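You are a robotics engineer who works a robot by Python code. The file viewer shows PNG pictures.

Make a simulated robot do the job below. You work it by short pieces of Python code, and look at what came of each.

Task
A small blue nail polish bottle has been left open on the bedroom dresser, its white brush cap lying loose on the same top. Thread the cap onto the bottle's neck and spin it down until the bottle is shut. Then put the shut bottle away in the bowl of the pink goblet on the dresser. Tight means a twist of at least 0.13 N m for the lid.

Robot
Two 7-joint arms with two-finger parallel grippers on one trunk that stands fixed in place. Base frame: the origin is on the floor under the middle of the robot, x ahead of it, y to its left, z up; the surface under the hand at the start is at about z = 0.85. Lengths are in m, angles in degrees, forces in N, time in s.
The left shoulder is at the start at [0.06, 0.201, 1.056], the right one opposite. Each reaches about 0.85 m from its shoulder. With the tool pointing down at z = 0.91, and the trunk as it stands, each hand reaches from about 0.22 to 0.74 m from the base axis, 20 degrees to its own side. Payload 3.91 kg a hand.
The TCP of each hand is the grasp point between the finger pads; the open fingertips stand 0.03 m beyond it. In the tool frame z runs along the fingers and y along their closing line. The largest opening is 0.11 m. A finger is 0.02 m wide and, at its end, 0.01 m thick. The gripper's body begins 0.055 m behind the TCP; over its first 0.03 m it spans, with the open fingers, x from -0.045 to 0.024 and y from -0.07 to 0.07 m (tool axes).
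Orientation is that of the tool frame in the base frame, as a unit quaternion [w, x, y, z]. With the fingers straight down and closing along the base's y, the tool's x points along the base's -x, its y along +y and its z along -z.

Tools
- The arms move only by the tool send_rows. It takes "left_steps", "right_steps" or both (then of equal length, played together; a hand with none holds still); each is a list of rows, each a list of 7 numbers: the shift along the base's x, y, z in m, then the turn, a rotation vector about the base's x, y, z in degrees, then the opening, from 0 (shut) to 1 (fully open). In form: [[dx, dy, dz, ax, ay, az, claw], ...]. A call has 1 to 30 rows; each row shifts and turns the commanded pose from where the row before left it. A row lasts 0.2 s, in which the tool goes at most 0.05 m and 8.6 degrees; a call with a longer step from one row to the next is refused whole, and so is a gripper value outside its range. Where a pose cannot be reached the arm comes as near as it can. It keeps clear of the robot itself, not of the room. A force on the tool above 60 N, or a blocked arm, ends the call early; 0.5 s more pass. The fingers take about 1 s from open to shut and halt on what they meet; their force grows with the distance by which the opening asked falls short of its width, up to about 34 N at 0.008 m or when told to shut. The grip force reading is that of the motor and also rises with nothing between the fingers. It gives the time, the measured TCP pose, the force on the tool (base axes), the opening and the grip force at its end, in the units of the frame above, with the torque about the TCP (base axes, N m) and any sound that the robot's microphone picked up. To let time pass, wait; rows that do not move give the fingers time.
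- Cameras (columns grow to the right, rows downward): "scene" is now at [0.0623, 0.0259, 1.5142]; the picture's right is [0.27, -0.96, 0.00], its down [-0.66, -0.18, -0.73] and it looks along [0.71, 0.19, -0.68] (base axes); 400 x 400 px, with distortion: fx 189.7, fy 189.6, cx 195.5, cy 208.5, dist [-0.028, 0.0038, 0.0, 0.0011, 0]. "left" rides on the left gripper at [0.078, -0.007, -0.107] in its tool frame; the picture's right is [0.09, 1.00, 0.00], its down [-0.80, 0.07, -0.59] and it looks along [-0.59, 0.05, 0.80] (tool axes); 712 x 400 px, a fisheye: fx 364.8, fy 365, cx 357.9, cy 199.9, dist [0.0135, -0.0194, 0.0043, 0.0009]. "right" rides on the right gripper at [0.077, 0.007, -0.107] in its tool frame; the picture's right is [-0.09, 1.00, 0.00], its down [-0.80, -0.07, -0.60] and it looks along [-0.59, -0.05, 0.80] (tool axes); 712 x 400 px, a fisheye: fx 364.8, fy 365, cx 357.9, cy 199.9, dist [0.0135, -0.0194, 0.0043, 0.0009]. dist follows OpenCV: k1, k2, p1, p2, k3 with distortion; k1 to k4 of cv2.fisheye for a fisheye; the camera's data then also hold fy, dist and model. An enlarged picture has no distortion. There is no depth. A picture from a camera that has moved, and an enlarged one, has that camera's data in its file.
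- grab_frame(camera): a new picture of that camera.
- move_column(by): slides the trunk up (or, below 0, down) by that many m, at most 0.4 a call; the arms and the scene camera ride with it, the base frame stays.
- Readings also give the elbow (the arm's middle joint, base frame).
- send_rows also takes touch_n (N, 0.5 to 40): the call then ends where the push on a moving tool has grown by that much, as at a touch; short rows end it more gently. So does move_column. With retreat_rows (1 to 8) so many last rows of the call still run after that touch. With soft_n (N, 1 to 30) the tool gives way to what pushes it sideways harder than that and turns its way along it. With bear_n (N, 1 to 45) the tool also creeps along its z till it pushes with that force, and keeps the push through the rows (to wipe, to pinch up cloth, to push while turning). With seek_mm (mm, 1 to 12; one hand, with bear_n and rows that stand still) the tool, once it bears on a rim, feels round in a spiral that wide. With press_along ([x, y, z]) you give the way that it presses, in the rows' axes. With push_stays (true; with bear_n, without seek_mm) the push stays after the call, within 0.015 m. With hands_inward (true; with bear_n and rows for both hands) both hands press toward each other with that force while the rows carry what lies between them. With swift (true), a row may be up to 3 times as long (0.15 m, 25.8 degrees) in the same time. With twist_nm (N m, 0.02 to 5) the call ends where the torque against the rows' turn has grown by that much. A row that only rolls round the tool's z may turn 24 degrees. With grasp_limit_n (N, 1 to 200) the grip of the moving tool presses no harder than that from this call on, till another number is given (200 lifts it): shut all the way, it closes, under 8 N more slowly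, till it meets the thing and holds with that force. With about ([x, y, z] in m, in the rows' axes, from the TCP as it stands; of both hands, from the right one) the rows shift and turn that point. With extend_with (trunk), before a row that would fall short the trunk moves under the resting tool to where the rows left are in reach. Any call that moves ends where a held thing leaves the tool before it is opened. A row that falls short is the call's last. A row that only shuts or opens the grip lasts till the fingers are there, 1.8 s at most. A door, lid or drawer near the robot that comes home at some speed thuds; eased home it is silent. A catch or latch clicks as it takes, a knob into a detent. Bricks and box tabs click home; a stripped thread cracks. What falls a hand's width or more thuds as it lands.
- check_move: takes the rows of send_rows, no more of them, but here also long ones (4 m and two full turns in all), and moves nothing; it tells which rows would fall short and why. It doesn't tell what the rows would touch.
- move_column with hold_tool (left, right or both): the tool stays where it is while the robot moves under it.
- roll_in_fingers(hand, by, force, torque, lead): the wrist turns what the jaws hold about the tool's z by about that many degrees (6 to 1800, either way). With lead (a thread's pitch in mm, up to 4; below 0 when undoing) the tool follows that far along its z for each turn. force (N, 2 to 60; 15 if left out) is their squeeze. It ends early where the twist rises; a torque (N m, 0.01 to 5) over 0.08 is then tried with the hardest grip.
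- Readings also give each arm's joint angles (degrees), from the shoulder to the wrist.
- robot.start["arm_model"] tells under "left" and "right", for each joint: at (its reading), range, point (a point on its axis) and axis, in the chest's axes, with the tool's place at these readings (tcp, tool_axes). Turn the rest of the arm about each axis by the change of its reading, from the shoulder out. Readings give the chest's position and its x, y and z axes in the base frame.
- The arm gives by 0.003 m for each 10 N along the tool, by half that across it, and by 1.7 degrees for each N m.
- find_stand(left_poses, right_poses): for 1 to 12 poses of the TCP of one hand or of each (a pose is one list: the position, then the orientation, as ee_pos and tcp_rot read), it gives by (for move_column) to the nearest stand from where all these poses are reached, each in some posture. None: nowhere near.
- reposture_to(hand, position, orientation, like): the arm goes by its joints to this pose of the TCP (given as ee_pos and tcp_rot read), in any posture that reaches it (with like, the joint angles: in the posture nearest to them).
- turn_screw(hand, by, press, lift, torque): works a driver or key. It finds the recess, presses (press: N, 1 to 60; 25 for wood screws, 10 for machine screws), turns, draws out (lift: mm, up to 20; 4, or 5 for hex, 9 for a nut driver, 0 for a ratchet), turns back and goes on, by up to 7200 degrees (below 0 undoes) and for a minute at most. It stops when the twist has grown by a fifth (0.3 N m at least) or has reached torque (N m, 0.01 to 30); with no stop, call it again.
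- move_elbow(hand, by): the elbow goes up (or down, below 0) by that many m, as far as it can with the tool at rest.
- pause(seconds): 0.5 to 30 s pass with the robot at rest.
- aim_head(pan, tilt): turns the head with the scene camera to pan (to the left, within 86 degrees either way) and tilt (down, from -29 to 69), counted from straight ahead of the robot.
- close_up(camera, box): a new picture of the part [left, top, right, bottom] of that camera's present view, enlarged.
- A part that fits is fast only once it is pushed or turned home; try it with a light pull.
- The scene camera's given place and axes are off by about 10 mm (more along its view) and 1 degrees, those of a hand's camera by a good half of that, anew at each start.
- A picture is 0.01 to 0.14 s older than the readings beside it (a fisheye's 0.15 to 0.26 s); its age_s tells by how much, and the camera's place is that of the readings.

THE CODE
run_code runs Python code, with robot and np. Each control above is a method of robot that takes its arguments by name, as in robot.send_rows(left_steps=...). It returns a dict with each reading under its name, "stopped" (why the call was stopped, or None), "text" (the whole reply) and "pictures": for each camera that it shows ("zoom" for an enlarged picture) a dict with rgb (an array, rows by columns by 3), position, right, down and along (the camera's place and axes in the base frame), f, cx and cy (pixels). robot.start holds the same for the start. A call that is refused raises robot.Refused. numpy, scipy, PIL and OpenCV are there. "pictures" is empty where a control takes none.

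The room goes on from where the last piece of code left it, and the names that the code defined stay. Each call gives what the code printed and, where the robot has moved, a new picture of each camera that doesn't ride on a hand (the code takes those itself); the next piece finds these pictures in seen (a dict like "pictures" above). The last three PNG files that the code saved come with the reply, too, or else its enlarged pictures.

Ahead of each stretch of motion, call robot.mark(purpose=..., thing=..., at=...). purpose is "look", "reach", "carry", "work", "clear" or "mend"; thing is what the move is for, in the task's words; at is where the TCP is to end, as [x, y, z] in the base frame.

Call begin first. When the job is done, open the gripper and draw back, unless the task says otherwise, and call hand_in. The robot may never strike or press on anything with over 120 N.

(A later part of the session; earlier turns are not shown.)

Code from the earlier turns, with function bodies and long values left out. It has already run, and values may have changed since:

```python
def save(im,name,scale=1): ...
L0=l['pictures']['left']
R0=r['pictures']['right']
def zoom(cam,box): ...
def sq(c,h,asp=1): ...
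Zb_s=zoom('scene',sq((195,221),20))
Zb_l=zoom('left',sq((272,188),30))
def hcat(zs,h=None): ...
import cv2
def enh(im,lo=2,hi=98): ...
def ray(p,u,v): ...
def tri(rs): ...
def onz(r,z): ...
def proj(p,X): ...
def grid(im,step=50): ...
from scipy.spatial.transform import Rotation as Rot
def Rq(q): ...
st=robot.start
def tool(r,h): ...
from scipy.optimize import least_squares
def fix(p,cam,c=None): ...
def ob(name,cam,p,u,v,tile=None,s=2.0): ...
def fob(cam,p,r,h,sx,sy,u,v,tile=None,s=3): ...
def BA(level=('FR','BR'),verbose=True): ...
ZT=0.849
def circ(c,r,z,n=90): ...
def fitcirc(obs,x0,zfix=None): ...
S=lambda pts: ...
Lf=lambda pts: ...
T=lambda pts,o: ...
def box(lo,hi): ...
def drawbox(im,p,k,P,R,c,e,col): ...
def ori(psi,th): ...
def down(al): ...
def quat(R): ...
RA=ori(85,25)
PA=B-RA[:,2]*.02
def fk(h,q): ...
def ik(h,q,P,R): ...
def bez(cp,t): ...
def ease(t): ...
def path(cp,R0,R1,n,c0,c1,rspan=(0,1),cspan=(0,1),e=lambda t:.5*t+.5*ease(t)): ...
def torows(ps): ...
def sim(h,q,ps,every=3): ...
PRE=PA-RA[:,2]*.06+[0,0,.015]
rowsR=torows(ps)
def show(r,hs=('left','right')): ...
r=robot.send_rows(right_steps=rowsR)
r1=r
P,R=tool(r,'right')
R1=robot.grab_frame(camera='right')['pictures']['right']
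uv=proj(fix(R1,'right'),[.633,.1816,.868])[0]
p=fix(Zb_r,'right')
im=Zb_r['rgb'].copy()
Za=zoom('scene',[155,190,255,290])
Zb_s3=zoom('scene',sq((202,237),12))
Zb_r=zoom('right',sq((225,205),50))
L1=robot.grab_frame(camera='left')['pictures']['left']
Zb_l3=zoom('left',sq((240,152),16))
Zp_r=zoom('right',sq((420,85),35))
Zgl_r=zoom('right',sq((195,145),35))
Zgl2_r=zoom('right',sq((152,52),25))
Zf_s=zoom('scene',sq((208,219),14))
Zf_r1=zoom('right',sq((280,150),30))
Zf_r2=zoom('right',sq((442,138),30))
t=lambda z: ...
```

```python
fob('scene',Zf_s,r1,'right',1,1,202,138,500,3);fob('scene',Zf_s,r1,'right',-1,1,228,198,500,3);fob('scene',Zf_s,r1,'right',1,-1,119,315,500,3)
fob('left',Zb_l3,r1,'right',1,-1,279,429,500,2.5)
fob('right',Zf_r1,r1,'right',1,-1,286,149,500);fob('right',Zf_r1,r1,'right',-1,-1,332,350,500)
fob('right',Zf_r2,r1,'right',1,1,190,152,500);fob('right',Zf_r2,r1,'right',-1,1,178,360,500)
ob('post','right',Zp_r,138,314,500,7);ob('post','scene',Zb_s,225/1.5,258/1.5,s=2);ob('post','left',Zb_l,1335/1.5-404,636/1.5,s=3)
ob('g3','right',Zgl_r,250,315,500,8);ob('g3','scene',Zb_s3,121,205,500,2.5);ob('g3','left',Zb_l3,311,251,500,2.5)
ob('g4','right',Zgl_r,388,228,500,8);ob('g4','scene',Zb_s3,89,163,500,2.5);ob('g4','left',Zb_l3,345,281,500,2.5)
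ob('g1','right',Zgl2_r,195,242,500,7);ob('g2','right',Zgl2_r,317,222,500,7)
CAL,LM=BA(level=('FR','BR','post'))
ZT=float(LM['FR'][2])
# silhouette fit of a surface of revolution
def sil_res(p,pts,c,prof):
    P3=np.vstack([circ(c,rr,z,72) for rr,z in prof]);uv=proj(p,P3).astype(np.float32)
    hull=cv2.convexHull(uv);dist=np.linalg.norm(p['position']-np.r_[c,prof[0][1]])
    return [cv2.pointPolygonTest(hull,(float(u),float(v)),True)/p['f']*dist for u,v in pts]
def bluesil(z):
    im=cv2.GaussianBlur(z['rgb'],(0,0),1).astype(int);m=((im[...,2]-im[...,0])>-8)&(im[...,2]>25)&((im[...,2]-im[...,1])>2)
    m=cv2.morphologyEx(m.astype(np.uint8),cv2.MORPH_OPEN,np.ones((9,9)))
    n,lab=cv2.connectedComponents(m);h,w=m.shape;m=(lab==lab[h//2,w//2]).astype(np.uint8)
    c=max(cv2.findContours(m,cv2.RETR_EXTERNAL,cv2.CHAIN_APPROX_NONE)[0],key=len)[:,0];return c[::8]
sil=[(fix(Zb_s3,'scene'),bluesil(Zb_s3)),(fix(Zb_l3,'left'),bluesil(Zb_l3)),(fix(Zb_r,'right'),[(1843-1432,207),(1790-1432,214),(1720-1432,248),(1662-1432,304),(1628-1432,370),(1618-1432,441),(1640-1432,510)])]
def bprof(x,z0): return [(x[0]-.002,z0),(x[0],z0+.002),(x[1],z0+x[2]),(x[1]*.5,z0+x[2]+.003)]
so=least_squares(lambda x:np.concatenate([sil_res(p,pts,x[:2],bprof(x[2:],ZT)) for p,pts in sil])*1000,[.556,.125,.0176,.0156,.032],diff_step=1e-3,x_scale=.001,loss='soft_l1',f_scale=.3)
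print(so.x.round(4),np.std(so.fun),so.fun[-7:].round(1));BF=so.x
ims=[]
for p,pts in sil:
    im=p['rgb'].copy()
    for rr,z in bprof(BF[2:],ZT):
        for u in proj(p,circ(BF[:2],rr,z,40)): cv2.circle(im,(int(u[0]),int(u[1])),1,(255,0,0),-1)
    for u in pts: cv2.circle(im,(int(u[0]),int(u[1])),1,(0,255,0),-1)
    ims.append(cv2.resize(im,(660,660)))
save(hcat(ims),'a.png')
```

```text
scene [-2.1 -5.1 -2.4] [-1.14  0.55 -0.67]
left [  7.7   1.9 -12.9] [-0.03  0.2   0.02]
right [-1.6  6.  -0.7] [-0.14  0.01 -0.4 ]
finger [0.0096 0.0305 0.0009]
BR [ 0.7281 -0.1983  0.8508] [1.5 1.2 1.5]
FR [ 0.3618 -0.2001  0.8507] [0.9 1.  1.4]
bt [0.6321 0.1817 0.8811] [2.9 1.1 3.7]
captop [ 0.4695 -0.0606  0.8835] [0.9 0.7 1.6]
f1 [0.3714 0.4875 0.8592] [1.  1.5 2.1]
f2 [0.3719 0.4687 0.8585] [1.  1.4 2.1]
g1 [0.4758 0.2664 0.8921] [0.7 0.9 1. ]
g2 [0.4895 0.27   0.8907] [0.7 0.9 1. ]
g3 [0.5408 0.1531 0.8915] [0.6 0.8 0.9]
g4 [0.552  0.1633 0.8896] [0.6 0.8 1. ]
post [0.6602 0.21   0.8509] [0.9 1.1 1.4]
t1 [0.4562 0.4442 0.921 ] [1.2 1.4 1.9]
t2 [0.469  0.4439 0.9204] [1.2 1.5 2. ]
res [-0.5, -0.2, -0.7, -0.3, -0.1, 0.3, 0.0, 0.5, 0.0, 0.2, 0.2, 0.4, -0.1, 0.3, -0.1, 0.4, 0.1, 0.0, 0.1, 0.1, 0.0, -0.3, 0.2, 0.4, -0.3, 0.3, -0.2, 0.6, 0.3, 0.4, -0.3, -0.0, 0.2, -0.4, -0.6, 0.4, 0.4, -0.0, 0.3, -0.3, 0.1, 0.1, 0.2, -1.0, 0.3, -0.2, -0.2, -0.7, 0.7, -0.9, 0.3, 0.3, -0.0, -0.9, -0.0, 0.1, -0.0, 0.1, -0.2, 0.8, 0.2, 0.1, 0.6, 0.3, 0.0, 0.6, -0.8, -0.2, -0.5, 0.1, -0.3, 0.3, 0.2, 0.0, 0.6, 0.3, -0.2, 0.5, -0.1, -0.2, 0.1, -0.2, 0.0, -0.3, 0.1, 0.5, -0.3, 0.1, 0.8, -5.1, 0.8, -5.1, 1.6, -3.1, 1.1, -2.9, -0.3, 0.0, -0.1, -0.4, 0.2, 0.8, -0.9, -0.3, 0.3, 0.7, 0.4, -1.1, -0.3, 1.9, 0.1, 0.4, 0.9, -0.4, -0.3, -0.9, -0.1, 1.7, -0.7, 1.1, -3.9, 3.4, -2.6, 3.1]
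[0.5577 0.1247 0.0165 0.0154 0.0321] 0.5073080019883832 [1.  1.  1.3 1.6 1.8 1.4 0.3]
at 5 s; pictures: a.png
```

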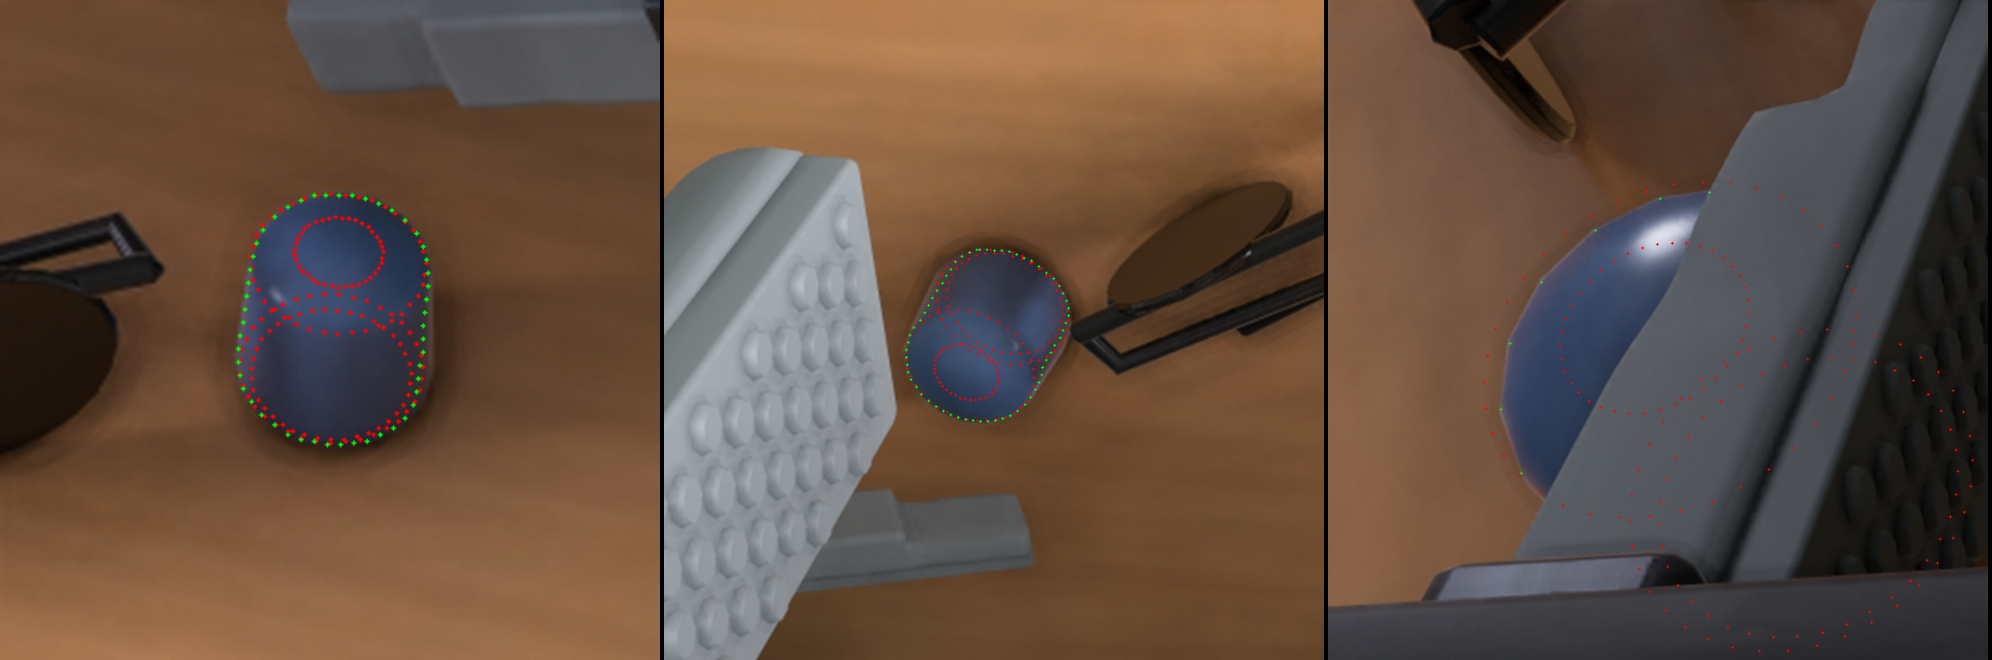

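```python
# camera mount (given) in the tool frame, to read tool poses from camera data
MOUNT={}
for h,p in(('left',L0),('right',R0)):
    P,R=tool(st,h);M=np.stack([p['right'],p['down'],p['along']],1);MOUNT[h]=(R.T@(p['position']-P),R.T@M)
def tool_from_cam(p,h):
    M=np.stack([p['right'],p['down'],p['along']],1);R=M@np.linalg.inv(MOUNT[h][1]);U,_,Vt=np.linalg.svd(R);R=U@Vt
    return p['position']-R@MOUNT[h][0],R
g=robot.grab_frame(camera='right');print(list(g.keys()))
P,R=tool_from_cam(g['pictures']['right'],'right');print(P,P-PRE,np.degrees(Rot.from_matrix(R@RA.T).as_rotvec()))
B=np.array([.5582,.1248,ZT+.0175]);PA=B-RA[:,2]*.021
PRE2=PA-RA[:,2]*.035+[0,0,.004]
ps=path([PRE,PRE+[-.01,-.035,.015],PRE2+[0,-.02,.035],PRE2],RA,RA,7,.55,.55)
for p_,_,_ in ps: print(p_.round(3),'tip',(p_+RA@[-.01,0,.03]).round(3))
rowsR=torows(ps)
robot.mark(purpose='reach',thing='blue nail polish bottle',at=PA.tolist())
r=robot.send_rows(right_steps=rowsR);show(r,['right']);r2=r
R2=robot.grab_frame(camera='right')['pictures']['right'];save(R2['rgb'],'r1.png',1.5)
P,R=tool_from_cam(R2,'right');print(P,P-PRE2,np.degrees(Rot.from_matrix(R@RA.T).as_rotvec()))
uv=proj(fix(R2,'right'),B)[0];print(uv)
Zb_r=zoom('right',sq(uv,65));p=fix(Zb_r,'right');im=Zb_r['rgb'].copy()
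for rr,z in((.0176,ZT+.002),(.0156,ZT+.032)):
    for u in proj(p,circ(B,rr,z,40)): cv2.circle(im,(int(u[0]),int(u[1])),2,(255,0,0),-1)
save(hcat([im,enh(Zb_r['rgb'],1,99)]),'a.png')
```

```text
['stopped', 'text', 'taken', 'pictures']
[0.62517224 0.1090275  0.91540616] [-0.00150857 -0.00034378 -0.0004033 ] [-0.35224927 -0.09630378  0.022444  ]
[0.627 0.109 0.916] tip [0.629 0.132 0.894]
[0.623 0.1   0.92 ] tip [0.625 0.123 0.898]
[0.613 0.088 0.923] tip [0.615 0.111 0.902]
[0.599 0.077 0.925] tip [0.601 0.1   0.904]
[0.582 0.069 0.924] tip [0.584 0.092 0.902]
[0.565 0.066 0.917] tip [0.567 0.089 0.895]
[0.556 0.069 0.905] tip [0.558 0.092 0.884]
[0.554 0.074 0.896] tip [0.556 0.097 0.874]
rows 7 max step 0.0192 0.0
stopped None clock 7.0
right {'ee_pos': [0.5523, 0.074, 0.8955], 'tcp_rot': [-0.36, 0.623, 0.573, 0.394], 'contact_force': [-1.2, 0.4, 1.2], 'moment': [-0.03, -0.01, -0.02], 'opening': 0.0597, 'grip_force': 0.1, 'joint angles': [-8.5, 62.3, -1.8, 82.7, 69.8, 48.3, 46.2], 'elbow': [0.3525, -0.2156, 1.2178]}
[0.55260597 0.07367671 0.89594059] [-1.17059898e-03 -5.63184468e-04  4.72649662e-05] [-2.28980812e-01 -1.50465165e-01  7.44721619e-06]
[363.33184506 121.3153489 ]
at 7 s; pictures: scene, r1.png, a.png
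```

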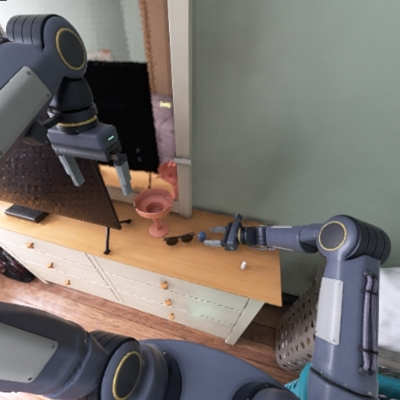

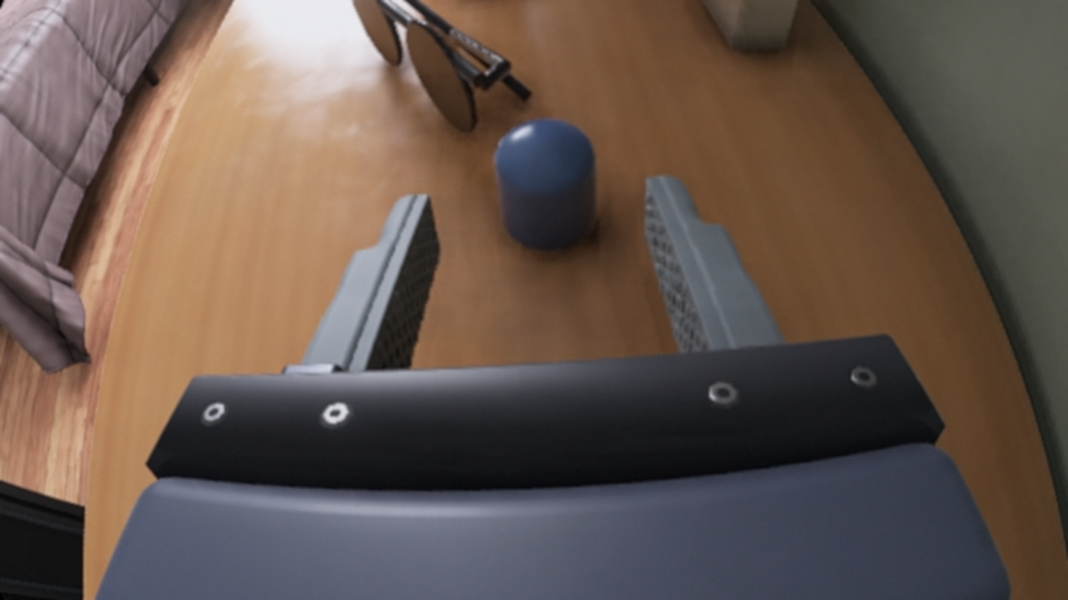

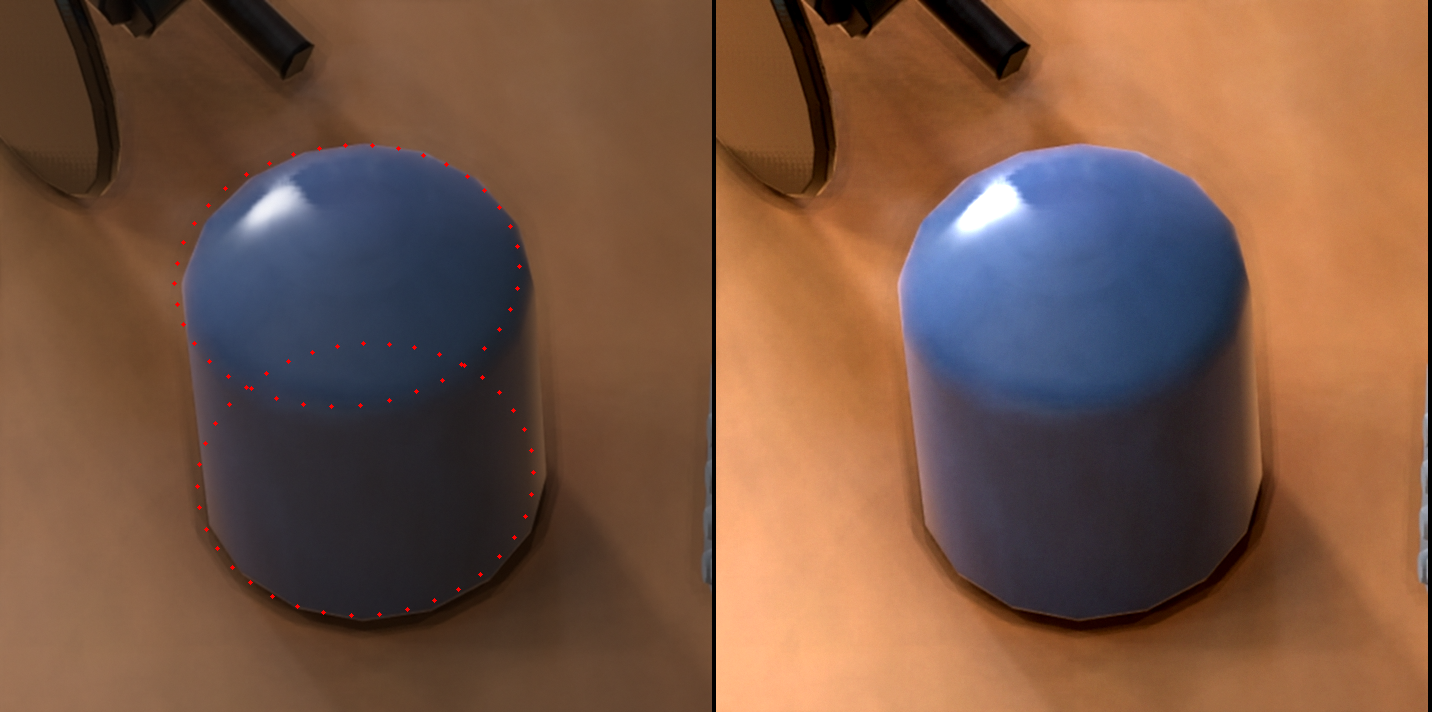

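```python
B=np.array([.5591,.1246,ZT+.0175]);PA=B-RA[:,2]*.021
d=PA-P;print(d)
rows=[list(d*f)+[0,0,0,c] for f,c in((.25,.53),(.3,.5),(.27,.47),(.18,.45))]
robot.mark(purpose='reach',thing='blue nail polish bottle',at=PA.tolist())
r=robot.send_rows(right_steps=rows,touch_n=6);show(r,['right'])
if r['stopped'] is None:
    r=robot.send_rows(right_steps=[[0,0,0,0,0,0,0]],grasp_limit_n=30);show(r,['right'])
R3=robot.grab_frame(camera='right')['pictures']['right'];save(R3['rgb'],'r1.png',1.5)
P,R=tool_from_cam(R3,'right');print(P,P-PA,np.degrees(Rot.from_matrix(R@RA.T).as_rotvec()))
Zs=zoom('scene',sq((212,237),22));Zb_r=zoom('right',sq((362,160),80))
save(hcat([cv2.resize(Zs['rgb'],(712,712),interpolation=cv2.INTER_CUBIC),Zb_r['rgb']]),'a.png')
```

```text
[ 0.00483525  0.03196325 -0.0188389 ]
stopped None clock 9.6
right {'ee_pos': [0.557, 0.1059, 0.8748], 'tcp_rot': [-0.363, 0.621, 0.571, 0.395], 'contact_force': [0.6, 1.4, 0.6], 'moment': [0.03, 0.0, 0.0], 'opening': 0.0492, 'grip_force': 0.0, 'joint angles': [-10.7, 67.4, -1.4, 78.6, 72.3, 46.6, 45.5], 'elbow': [0.3648, -0.1918, 1.1987]}
stopped None clock 10.8
right {'ee_pos': [0.5572, 0.106, 0.8752], 'tcp_rot': [-0.363, 0.622, 0.571, 0.394], 'contact_force': [0.1, -0.4, 0.5], 'mean force': [-0.12, 0.05, -0.05], 'moment': [0.0, -0.01, 0.0], 'opening': 0.0329, 'grip_force': 27.5, 'joint angles': [-10.9, 67.3, -1.5, 78.5, 72.1, 46.7, 45.9], 'elbow': [0.3658, -0.1926, 1.2014]}
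[0.55720337 0.10554994 0.87708835] [-2.37840835e-04 -9.00175017e-05 -1.33308495e-05] [-0.18938516 -0.00976889  0.19781902]
at 11 s; pictures: scene, r1.png, a.png
```

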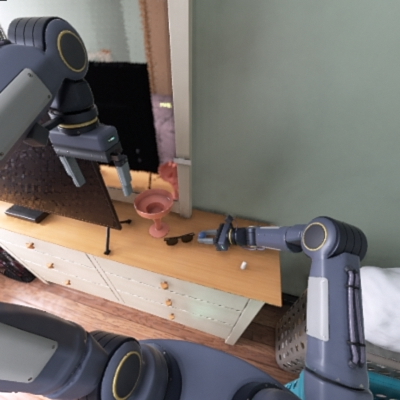

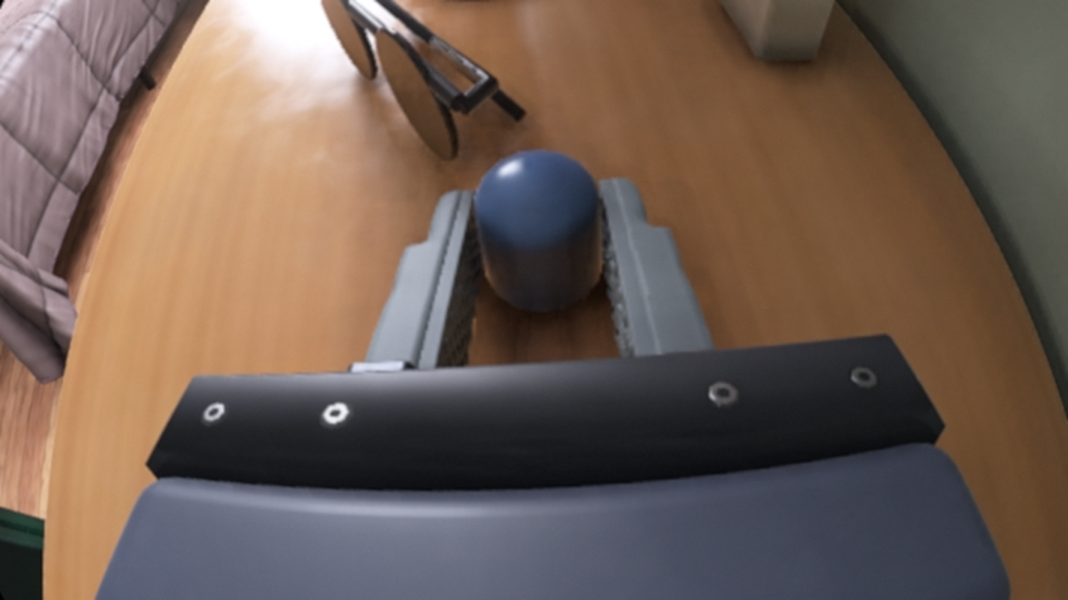

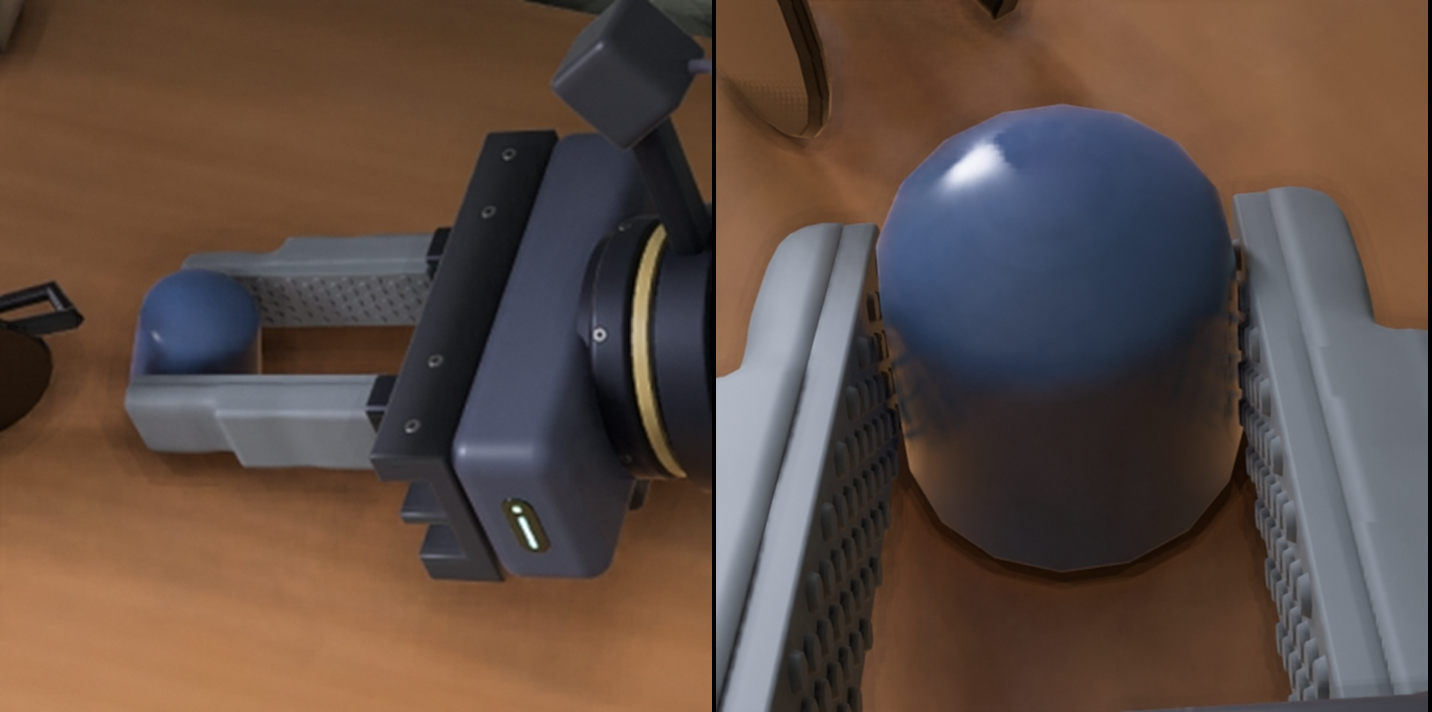

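```python
RW=ori(89,25);Wb=np.array([.603,.0,B[2]]);PW=Wb-RW[:,2]*.021
ps=path([PA,PA+[0,-.01,.028],PW+[0,.005,.028],PW+[0,0,.002]],RA,RW,8,0,0)
rowsR=torows(ps)
q=sim('right',r['right_joint angles'],ps,4)
print(robot.check_move(right_steps=rowsR)['text'])
robot.mark(purpose='carry',thing='blue nail polish bottle',at=PW.tolist())
r=robot.send_rows(right_steps=rowsR);show(r,['right'])
r=robot.send_rows(right_steps=[[0,0,-.0015,0,0,0,0]]*4,touch_n=3);show(r,['right'])
R4=robot.grab_frame(camera='right')['pictures']['right'];save(R4['rgb'],'r1.png',1.5)
P,R=tool_from_cam(R4,'right');print(P,P-PW,np.degrees(Rot.from_matrix(R@RW.T).as_rotvec()))
uv=proj(fix(seen['scene'],'scene'),Wb)[0]
Zs4=zoom('scene',sq(uv+[6,0],20));Zb_r4=zoom('right',sq((362,160),80))
save(hcat([cv2.resize(Zs4['rgb'],(712,712),interpolation=cv2.INTER_CUBIC),Zb_r4['rgb']]),'a.png')
```

```text
rows 8 max step 0.0224 0.62
0 [0.557 0.106 0.877] [-11.  68.  -2.  78.  72.  47.  46.] elb [ 0.37 -0.19  1.2 ] wr [ 0.54 -0.08  0.96] 0.0
4 [0.579 0.043 0.898] [-7. 65. -6. 74. 65. 57. 51.] elb [ 0.36 -0.22  1.21] wr [ 0.57 -0.14  0.98] 0.0
8 [ 0.603 -0.019  0.879] [-1. 68. -9. 65. 61. 66. 52.] elb [ 0.37 -0.24  1.18] wr [ 0.6  -0.2   0.97] 0.0
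every row is in reach
stopped None clock 13.1
right {'ee_pos': [0.6018, -0.0193, 0.8791], 'tcp_rot': [-0.374, 0.604, 0.592, 0.381], 'contact_force': [-0.3, -0.8, -0.6], 'moment': [-0.01, 0.03, -0.06], 'opening': 0.0329, 'grip_force': 27.7, 'joint angles': [-0.5, 67.1, -7.7, 66.7, 59.7, 65.2, 52.0], 'elbow': [0.3709, -0.2449, 1.1792]}
stopped stopped in row 4 (right hand): the force on the tool changed by as much as was asked; the commanded pose now lies on the row's line, as far along as the tool got clock 14.4
right {'ee_pos': [0.6008, -0.0186, 0.8776], 'tcp_rot': [-0.373, 0.604, 0.592, 0.382], 'contact_force': [0.4, 0.4, 1.2], 'moment': [0.01, 0.0, -0.01], 'opening': 0.0329, 'grip_force': 27.8, 'joint angles': [-0.5, 67.4, -7.6, 66.7, 59.8, 64.9, 51.8], 'elbow': [0.3729, -0.2434, 1.1835]}
[ 0.60092011 -0.01757254  0.87695467] [-0.00174772  0.00145702 -0.00014702] [-0.22431752  0.03304652 -0.20408156]
at 14 s; pictures: scene, r1.png, a.png
```

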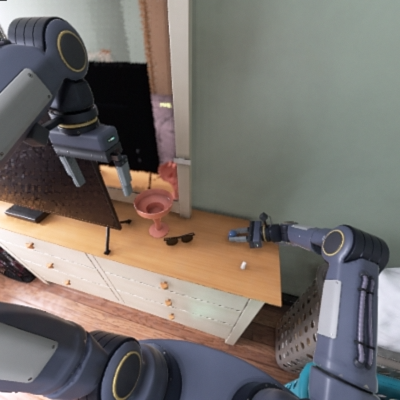

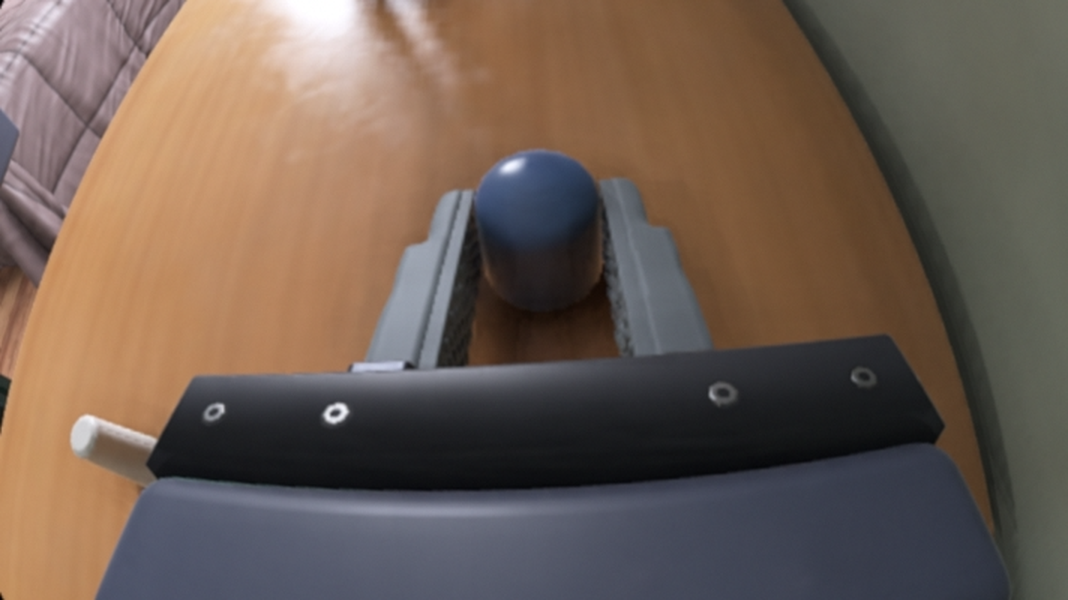

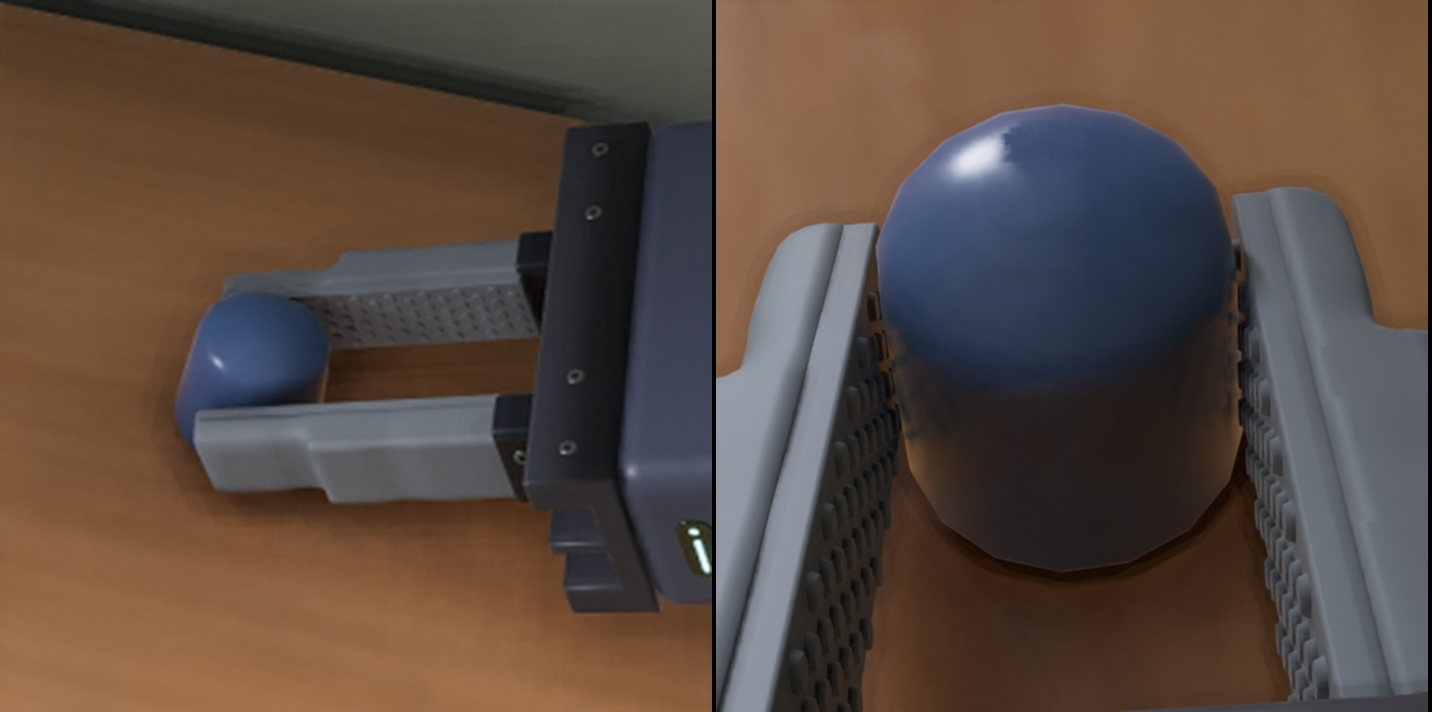

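```python
rR=r
Zc_s2=zoom('scene',sq((244,265),10));uv=proj(fix(R4,'right'),[.4695,-.0606,.872])[0];Zc_r2=zoom('right',sq(uv,35))
CAPXY=np.array([.4697,-.0607]);ims=[]
for z,cam in((Zc_s2,'scene'),(Zc_r2,'right')):
    p=fix(z,cam);k=600/z['rgb'].shape[0];im=cv2.resize(z['rgb'],(600,600),interpolation=cv2.INTER_CUBIC)
    for rr,zz in((.0084,ZT),(.0064,ZT+.0315)):
        for u in proj(p,circ(CAPXY,rr,zz,30))*k: cv2.circle(im,(int(u[0]),int(u[1])),1,(255,0,0),-1)
    ims.append(im)
save(hcat(ims),'a.png')
Lp=robot.grab_frame(camera='left')['pictures']['left'];PL,RL=tool_from_cam(Lp,'left');print(PL,rR['left_ee_pos'])
HOV=np.r_[CAPXY,ZT+.034+.03+.025];RD=down(180)
ps=path([PL,PL+[.05,-.12,-.06],HOV+[0,.03,.16],HOV],PL is None or RL,RD,18,1,.36,cspan=(.2,.8))
rowsL=torows(ps);qL=sim('left',rR['left_joint angles'],ps)
print(robot.check_move(left_steps=rowsL)['text'])
def segd(a,b,c,d):
    t=np.linspace(0,1,40)[:,None];A=a+(b-a)*t;C=c+(d-c)*t
    return np.min(np.linalg.norm(A[:,None]-C[None],axis=2))
TR,_,pr,_=fk('right',rR['right_joint angles'])
for PP,RR in((np.r_[CAPXY,ZT+.04],RD),(np.array([.601,0,ZT+.075]),down(215))):
    qL,e=ik('left',qL,PP,RR);TL,_,pl,_=fk('left',qL);print(qL.round(0),pl[3].round(2))
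    print('hand-forearm',segd(TL,pl[5],pr[3],pr[5]).round(3),'fore-fore',segd(pl[3],pl[5],pr[3],pr[5]).round(3),'hand-hand',segd(TL+[0,0,.1],pl[5],pr[5],(pr[5]+TR)/2).round(3))
```

```text
[0.32676231 0.30405793 1.29319883] [0.3263, 0.3042, 1.2929]
rows 18 max step 0.0377 0.01
0 [0.327 0.304 1.293] [  3.  -3.  13.  72. -21. 114.   3.] elb [0.04 0.32 1.37] wr [0.33 0.3  1.5 ] 0.0
3 [0.35  0.25  1.264] [ -1.   0.  17.  77. -20. 108.  13.] elb [0.06 0.32 1.37] wr [0.35 0.25 1.47] 0.0
6 [0.382 0.173 1.217] [ -6.   8.  22.  83. -21.  99.  27.] elb [0.11 0.31 1.37] wr [0.38 0.17 1.42] 0.0
9 [0.417 0.088 1.154] [-13.  21.  24.  84. -24.  89.  39.] elb [0.18 0.29 1.36] wr [0.42 0.09 1.36] 0.0
12 [0.447 0.012 1.08 ] [-18.  35.  23.  83. -29.  80.  48.] elb [0.24 0.24 1.34] wr [0.45 0.01 1.28] 0.0
15 [ 0.465 -0.04   1.001] [-22.  47.  21.  81. -32.  71.  53.] elb [0.29 0.2  1.31] wr [ 0.47 -0.04  1.21] 0.0
18 [ 0.47  -0.061  0.94 ] [-22.  54.  19.  81. -35.  64.  56.] elb [0.31 0.17 1.28] wr [ 0.47 -0.06  1.14] 0.0
every row is in reach
[-22.  58.  17.  83. -37.  58.  57.] [0.33 0.16 1.26]
hand-forearm 0.162 fore-fore 0.164 hand-hand 0.153
[-17.  65.  10.  53. -29.  73.  68.] [0.35 0.16 1.22]
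hand-forearm 0.203 fore-fore 0.248 hand-hand 0.152
at 14 s; pictures: scene, a.png
```

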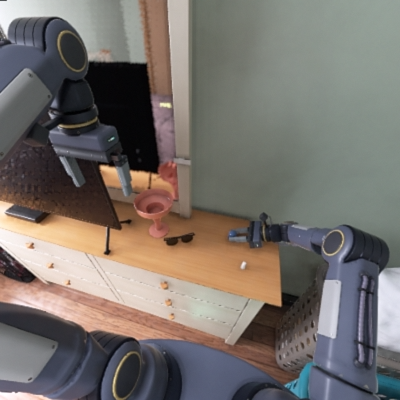

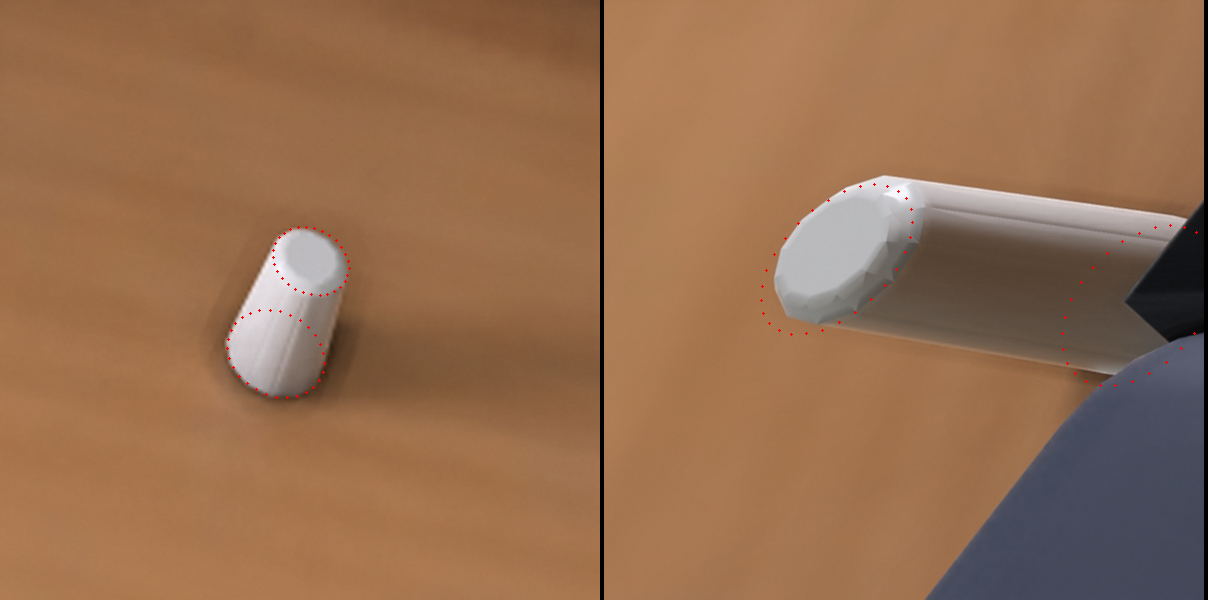

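```python
GZ=ZT+.009+.03
robot.mark(purpose='reach',thing='white brush cap',at=[CAPXY[0],CAPXY[1],GZ])
r=robot.send_rows(left_steps=rowsL);show(r);r5=r
L5=robot.grab_frame(camera='left')['pictures']['left'];save(L5['rgb'],'l1.png',1.5)
PL,RL=tool_from_cam(L5,'left');print(PL,PL-HOV,np.degrees(Rot.from_matrix(RL@RD.T).as_rotvec()))
uv=proj(fix(L5,'left'),np.r_[CAPXY,ZT+.03])[0];Zc_l5=zoom('left',sq(uv,70))
uv=proj(fix(seen['scene'],'scene'),np.r_[CAPXY,ZT+.04])[0];Zc_s5=zoom('scene',sq(uv,16))
ims=[]
for z,cam in((Zc_s5,'scene'),(Zc_l5,'left')):
    p=fix(z,cam);k=800/z['rgb'].shape[0];im=cv2.resize(z['rgb'],(800,800),interpolation=cv2.INTER_CUBIC)
    for rr,zz in((.0084,ZT),(.0064,ZT+.0315)):
        for u in proj(p,circ(CAPXY,rr,zz,30))*k: cv2.circle(im,(int(u[0]),int(u[1])),1,(255,0,0),-1)
    ho=r['left_opening']/2+.0007
    for u in proj(p,np.array([[sx*.0096,sy*ho,.0305] for sx in(1,-1) for sy in(1,-1)])@RL.T+PL)*k: cv2.circle(im,(int(u[0]),int(u[1])),2,(0,255,0),-1)
    ims.append(im)
save(hcat(ims),'a.png')
```

```text
stopped None clock 19.5
left {'ee_pos': [0.4668, -0.0605, 0.9402], 'tcp_rot': [-0.001, 0.001, 1.0, 0.0], 'contact_force': [0.1, 0.1, 0.0], 'moment': [-0.01, -0.04, -0.01], 'opening': 0.0401, 'grip_force': 0.1, 'joint angles': [-23.1, 53.1, 17.8, 82.2, -34.5, 63.5, 55.9], 'elbow': [0.3105, 0.171, 1.2811]}
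right {'ee_pos': [0.6013, -0.0194, 0.8762], 'tcp_rot': [-0.374, 0.603, 0.592, 0.382], 'contact_force': [-0.2, 0.2, -0.3], 'moment': [0.0, 0.02, 0.02], 'opening': 0.0329, 'grip_force': 28.5, 'joint angles': [-0.4, 67.3, -7.6, 66.9, 59.8, 64.8, 51.6], 'elbow': [0.374, -0.247, 1.1846]}
[ 0.46862215 -0.06055897  0.93866217] [-0.00107785  0.00014103 -0.00106454] [ 0.17672994  0.0096613  -0.21507958]
at 20 s; pictures: scene, l1.png, a.png
```

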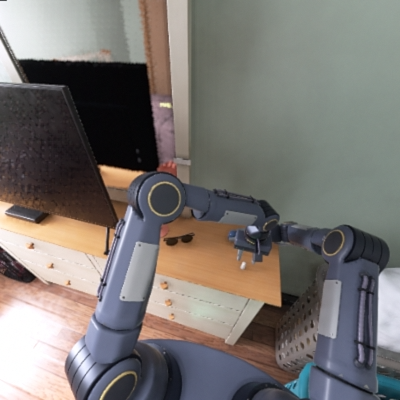

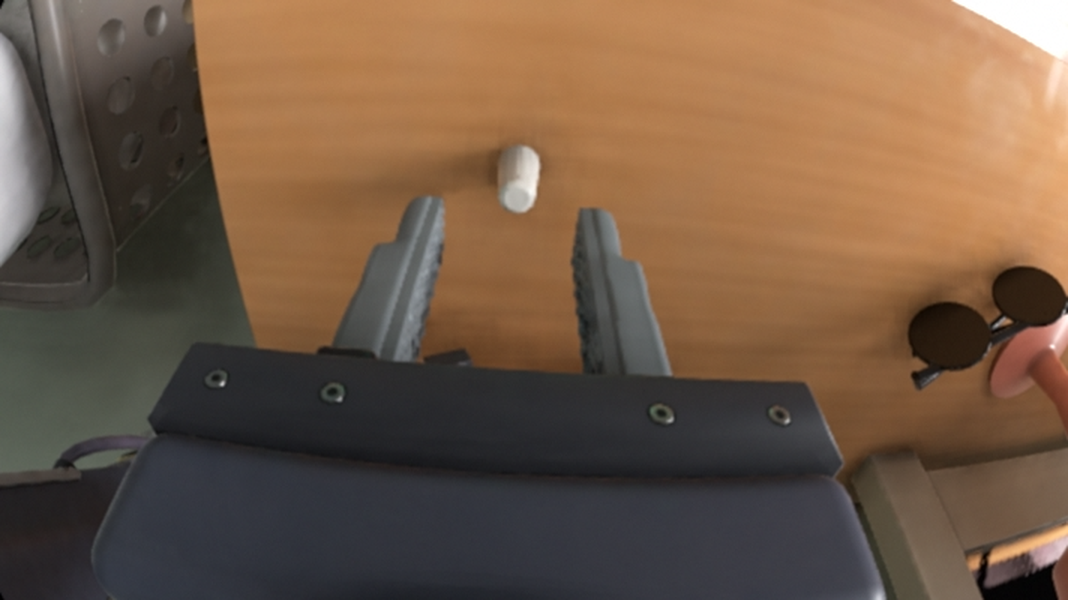

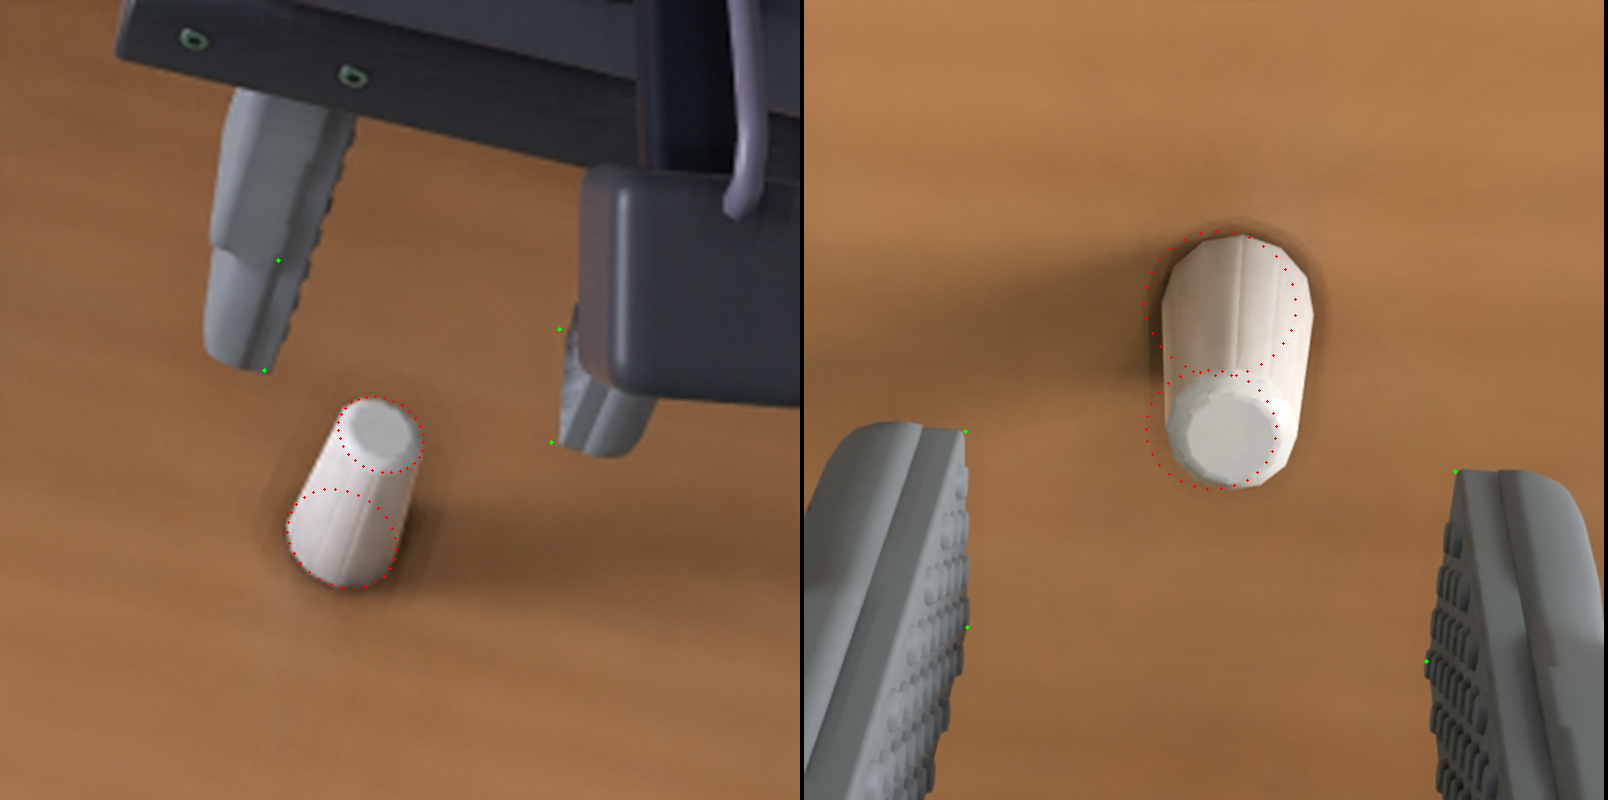

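```python
GZ=ZT+.010+.0305
d=np.array([.0012,.0013,GZ-.9392]);print(d)
rows=[list(d*f)+[0,0,0,c] for f,c in((.2,.35),(.3,.33),(.3,.3),(.2,.28))]
robot.mark(purpose='reach',thing='white brush cap',at=[CAPXY[0],CAPXY[1],GZ])
r=robot.send_rows(left_steps=rows);show(r,['left']);r6=r
L6=robot.grab_frame(camera='left')['pictures']['left'];R6=robot.grab_frame(camera='right')['pictures']['right'];S6=robot.grab_frame(camera='scene')['pictures']['scene']
PL,RL=tool_from_cam(L6,'left');print(PL,np.degrees(Rot.from_matrix(RL@RD.T).as_rotvec()))
Z6={}
for cam,p,hh in(('scene',S6,12),('left',L6,60),('right',R6,55)):
    uv=proj(fix(p,cam),np.r_[CAPXY,ZT+.02])[0];uv[0]=max(uv[0],hh);Z6[cam]=zoom(cam,sq(uv,hh))
ims=[]
for cam,z in Z6.items():
    p=fix(z,cam);k=660/z['rgb'].shape[0];im=cv2.resize(z['rgb'],(660,660),interpolation=cv2.INTER_CUBIC)
    for rr,zz in((.0084,0.0405),(.0064,0.009)):
        for u in proj(p,circ((0,0),rr,zz,30)@RL.T+PL)*k: cv2.circle(im,(int(u[0]),int(u[1])),1,(255,0,0),-1)
    ho=r['left_opening']/2+.0007
    for u in proj(p,np.array([[sx*.0096,sy*ho,.0305] for sx in(1,-1) for sy in(1,-1)])@RL.T+PL)*k: cv2.circle(im,(int(u[0]),int(u[1])),2,(0,255,0),-1)
    ims.append(im)
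save(hcat(ims),'a.png')
```

```text
[ 0.0012     0.0013    -0.0479733]
stopped None clock 20.7
left {'ee_pos': [0.4681, -0.0596, 0.893], 'tcp_rot': [0.0, 0.001, 1.0, -0.001], 'contact_force': [0.1, -0.3, -0.4], 'moment': [-0.04, -0.01, 0.01], 'opening': 0.0312, 'grip_force': 0.0, 'joint angles': [-22.4, 57.2, 15.6, 84.1, -36.4, 56.9, 57.0], 'elbow': [0.3209, 0.1626, 1.2697]}
[ 0.46861789 -0.05968178  0.89132812] [-0.2116137   0.00237441 -0.0622053 ]
at 21 s; pictures: scene, a.png
```

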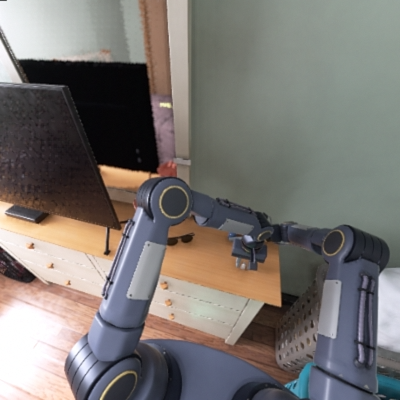

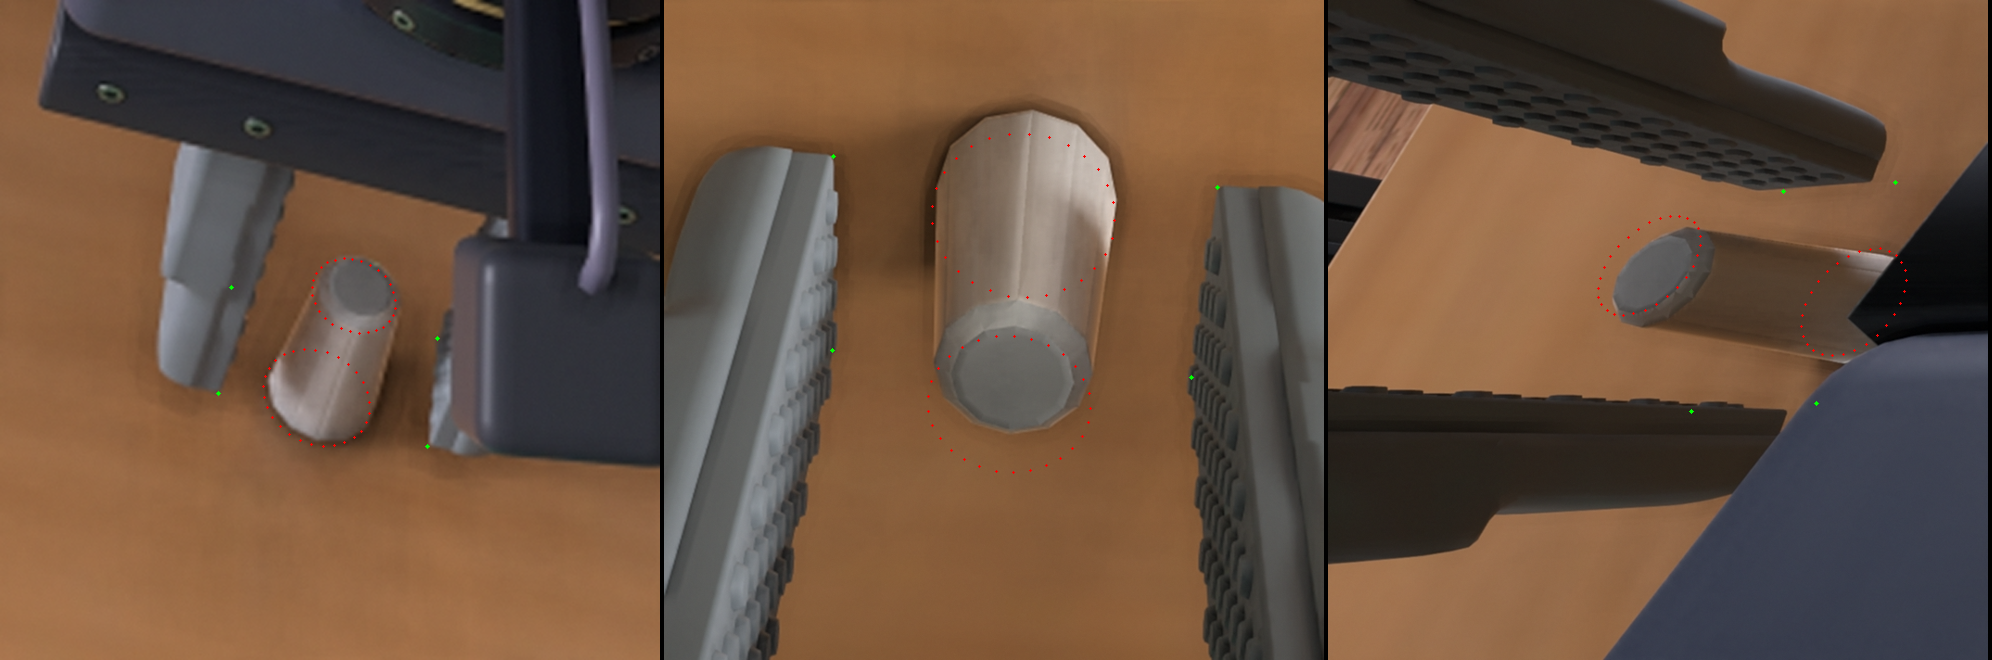

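```python
k=712/660
def rayT(z,cam,u,v,P,R):
    o,d=ray(fix(z,cam),u,v);return R.T@(o-P),R.T@d
a=rayT(Z6['left'],'left',349*k,379*k,PL,RL);b=rayT(Z6['right'],'right',(1678-1328)*k,272*k,PL,RL);c=rayT(Z6['scene'],'scene',(361-1)*400/660,(287+3)*400/660,PL,RL)
print(tri([a,b]),tri([b,c]),tri([a,b,c]))
pl=fix(Z6['left'],'left');plT=dict(pl,position=RL.T@(pl['position']-PL),right=RL.T@pl['right'],down=RL.T@pl['down'],along=RL.T@pl['along'])
pts=[((u-664)*k,v*k) for u,v in[(937,188),(950,147),(985,119),(1032,110),(1078,125),(1109,159),(1117,203)]]
for zz in(.039,.041,.043,.045): print(zz,fitcirc([(plT,pts)],[0,0,.008,zz],zfix=zz)[0], onz(a,zz-.0335).round(4))
```

```text
(array([ 1.37901437e-04, -8.69187366e-05,  1.28368329e-02]), [0.0002, 0.0002]) (array([-0.00240343, -0.00095661,  0.01074181]), [0.0001, 0.0001]) (array([-0.00111073, -0.00050809,  0.01174485]), [0.0017, 0.0001, 0.0017])
0.039 [0.0033 0.0002 0.0081 0.039 ] [0.0048 0.0002 0.0055]
0.041 [0.0022 0.0002 0.0083 0.041 ] [0.0035 0.0001 0.0075]
0.043 [0.0012 0.0002 0.0084 0.043 ] [0.0022 0.0001 0.0095]
0.045 [0.0002 0.0002 0.0085 0.045 ] [0.0009 0.0001 0.0115]
at 21 s; pictures: none, as the robot has not moved
```

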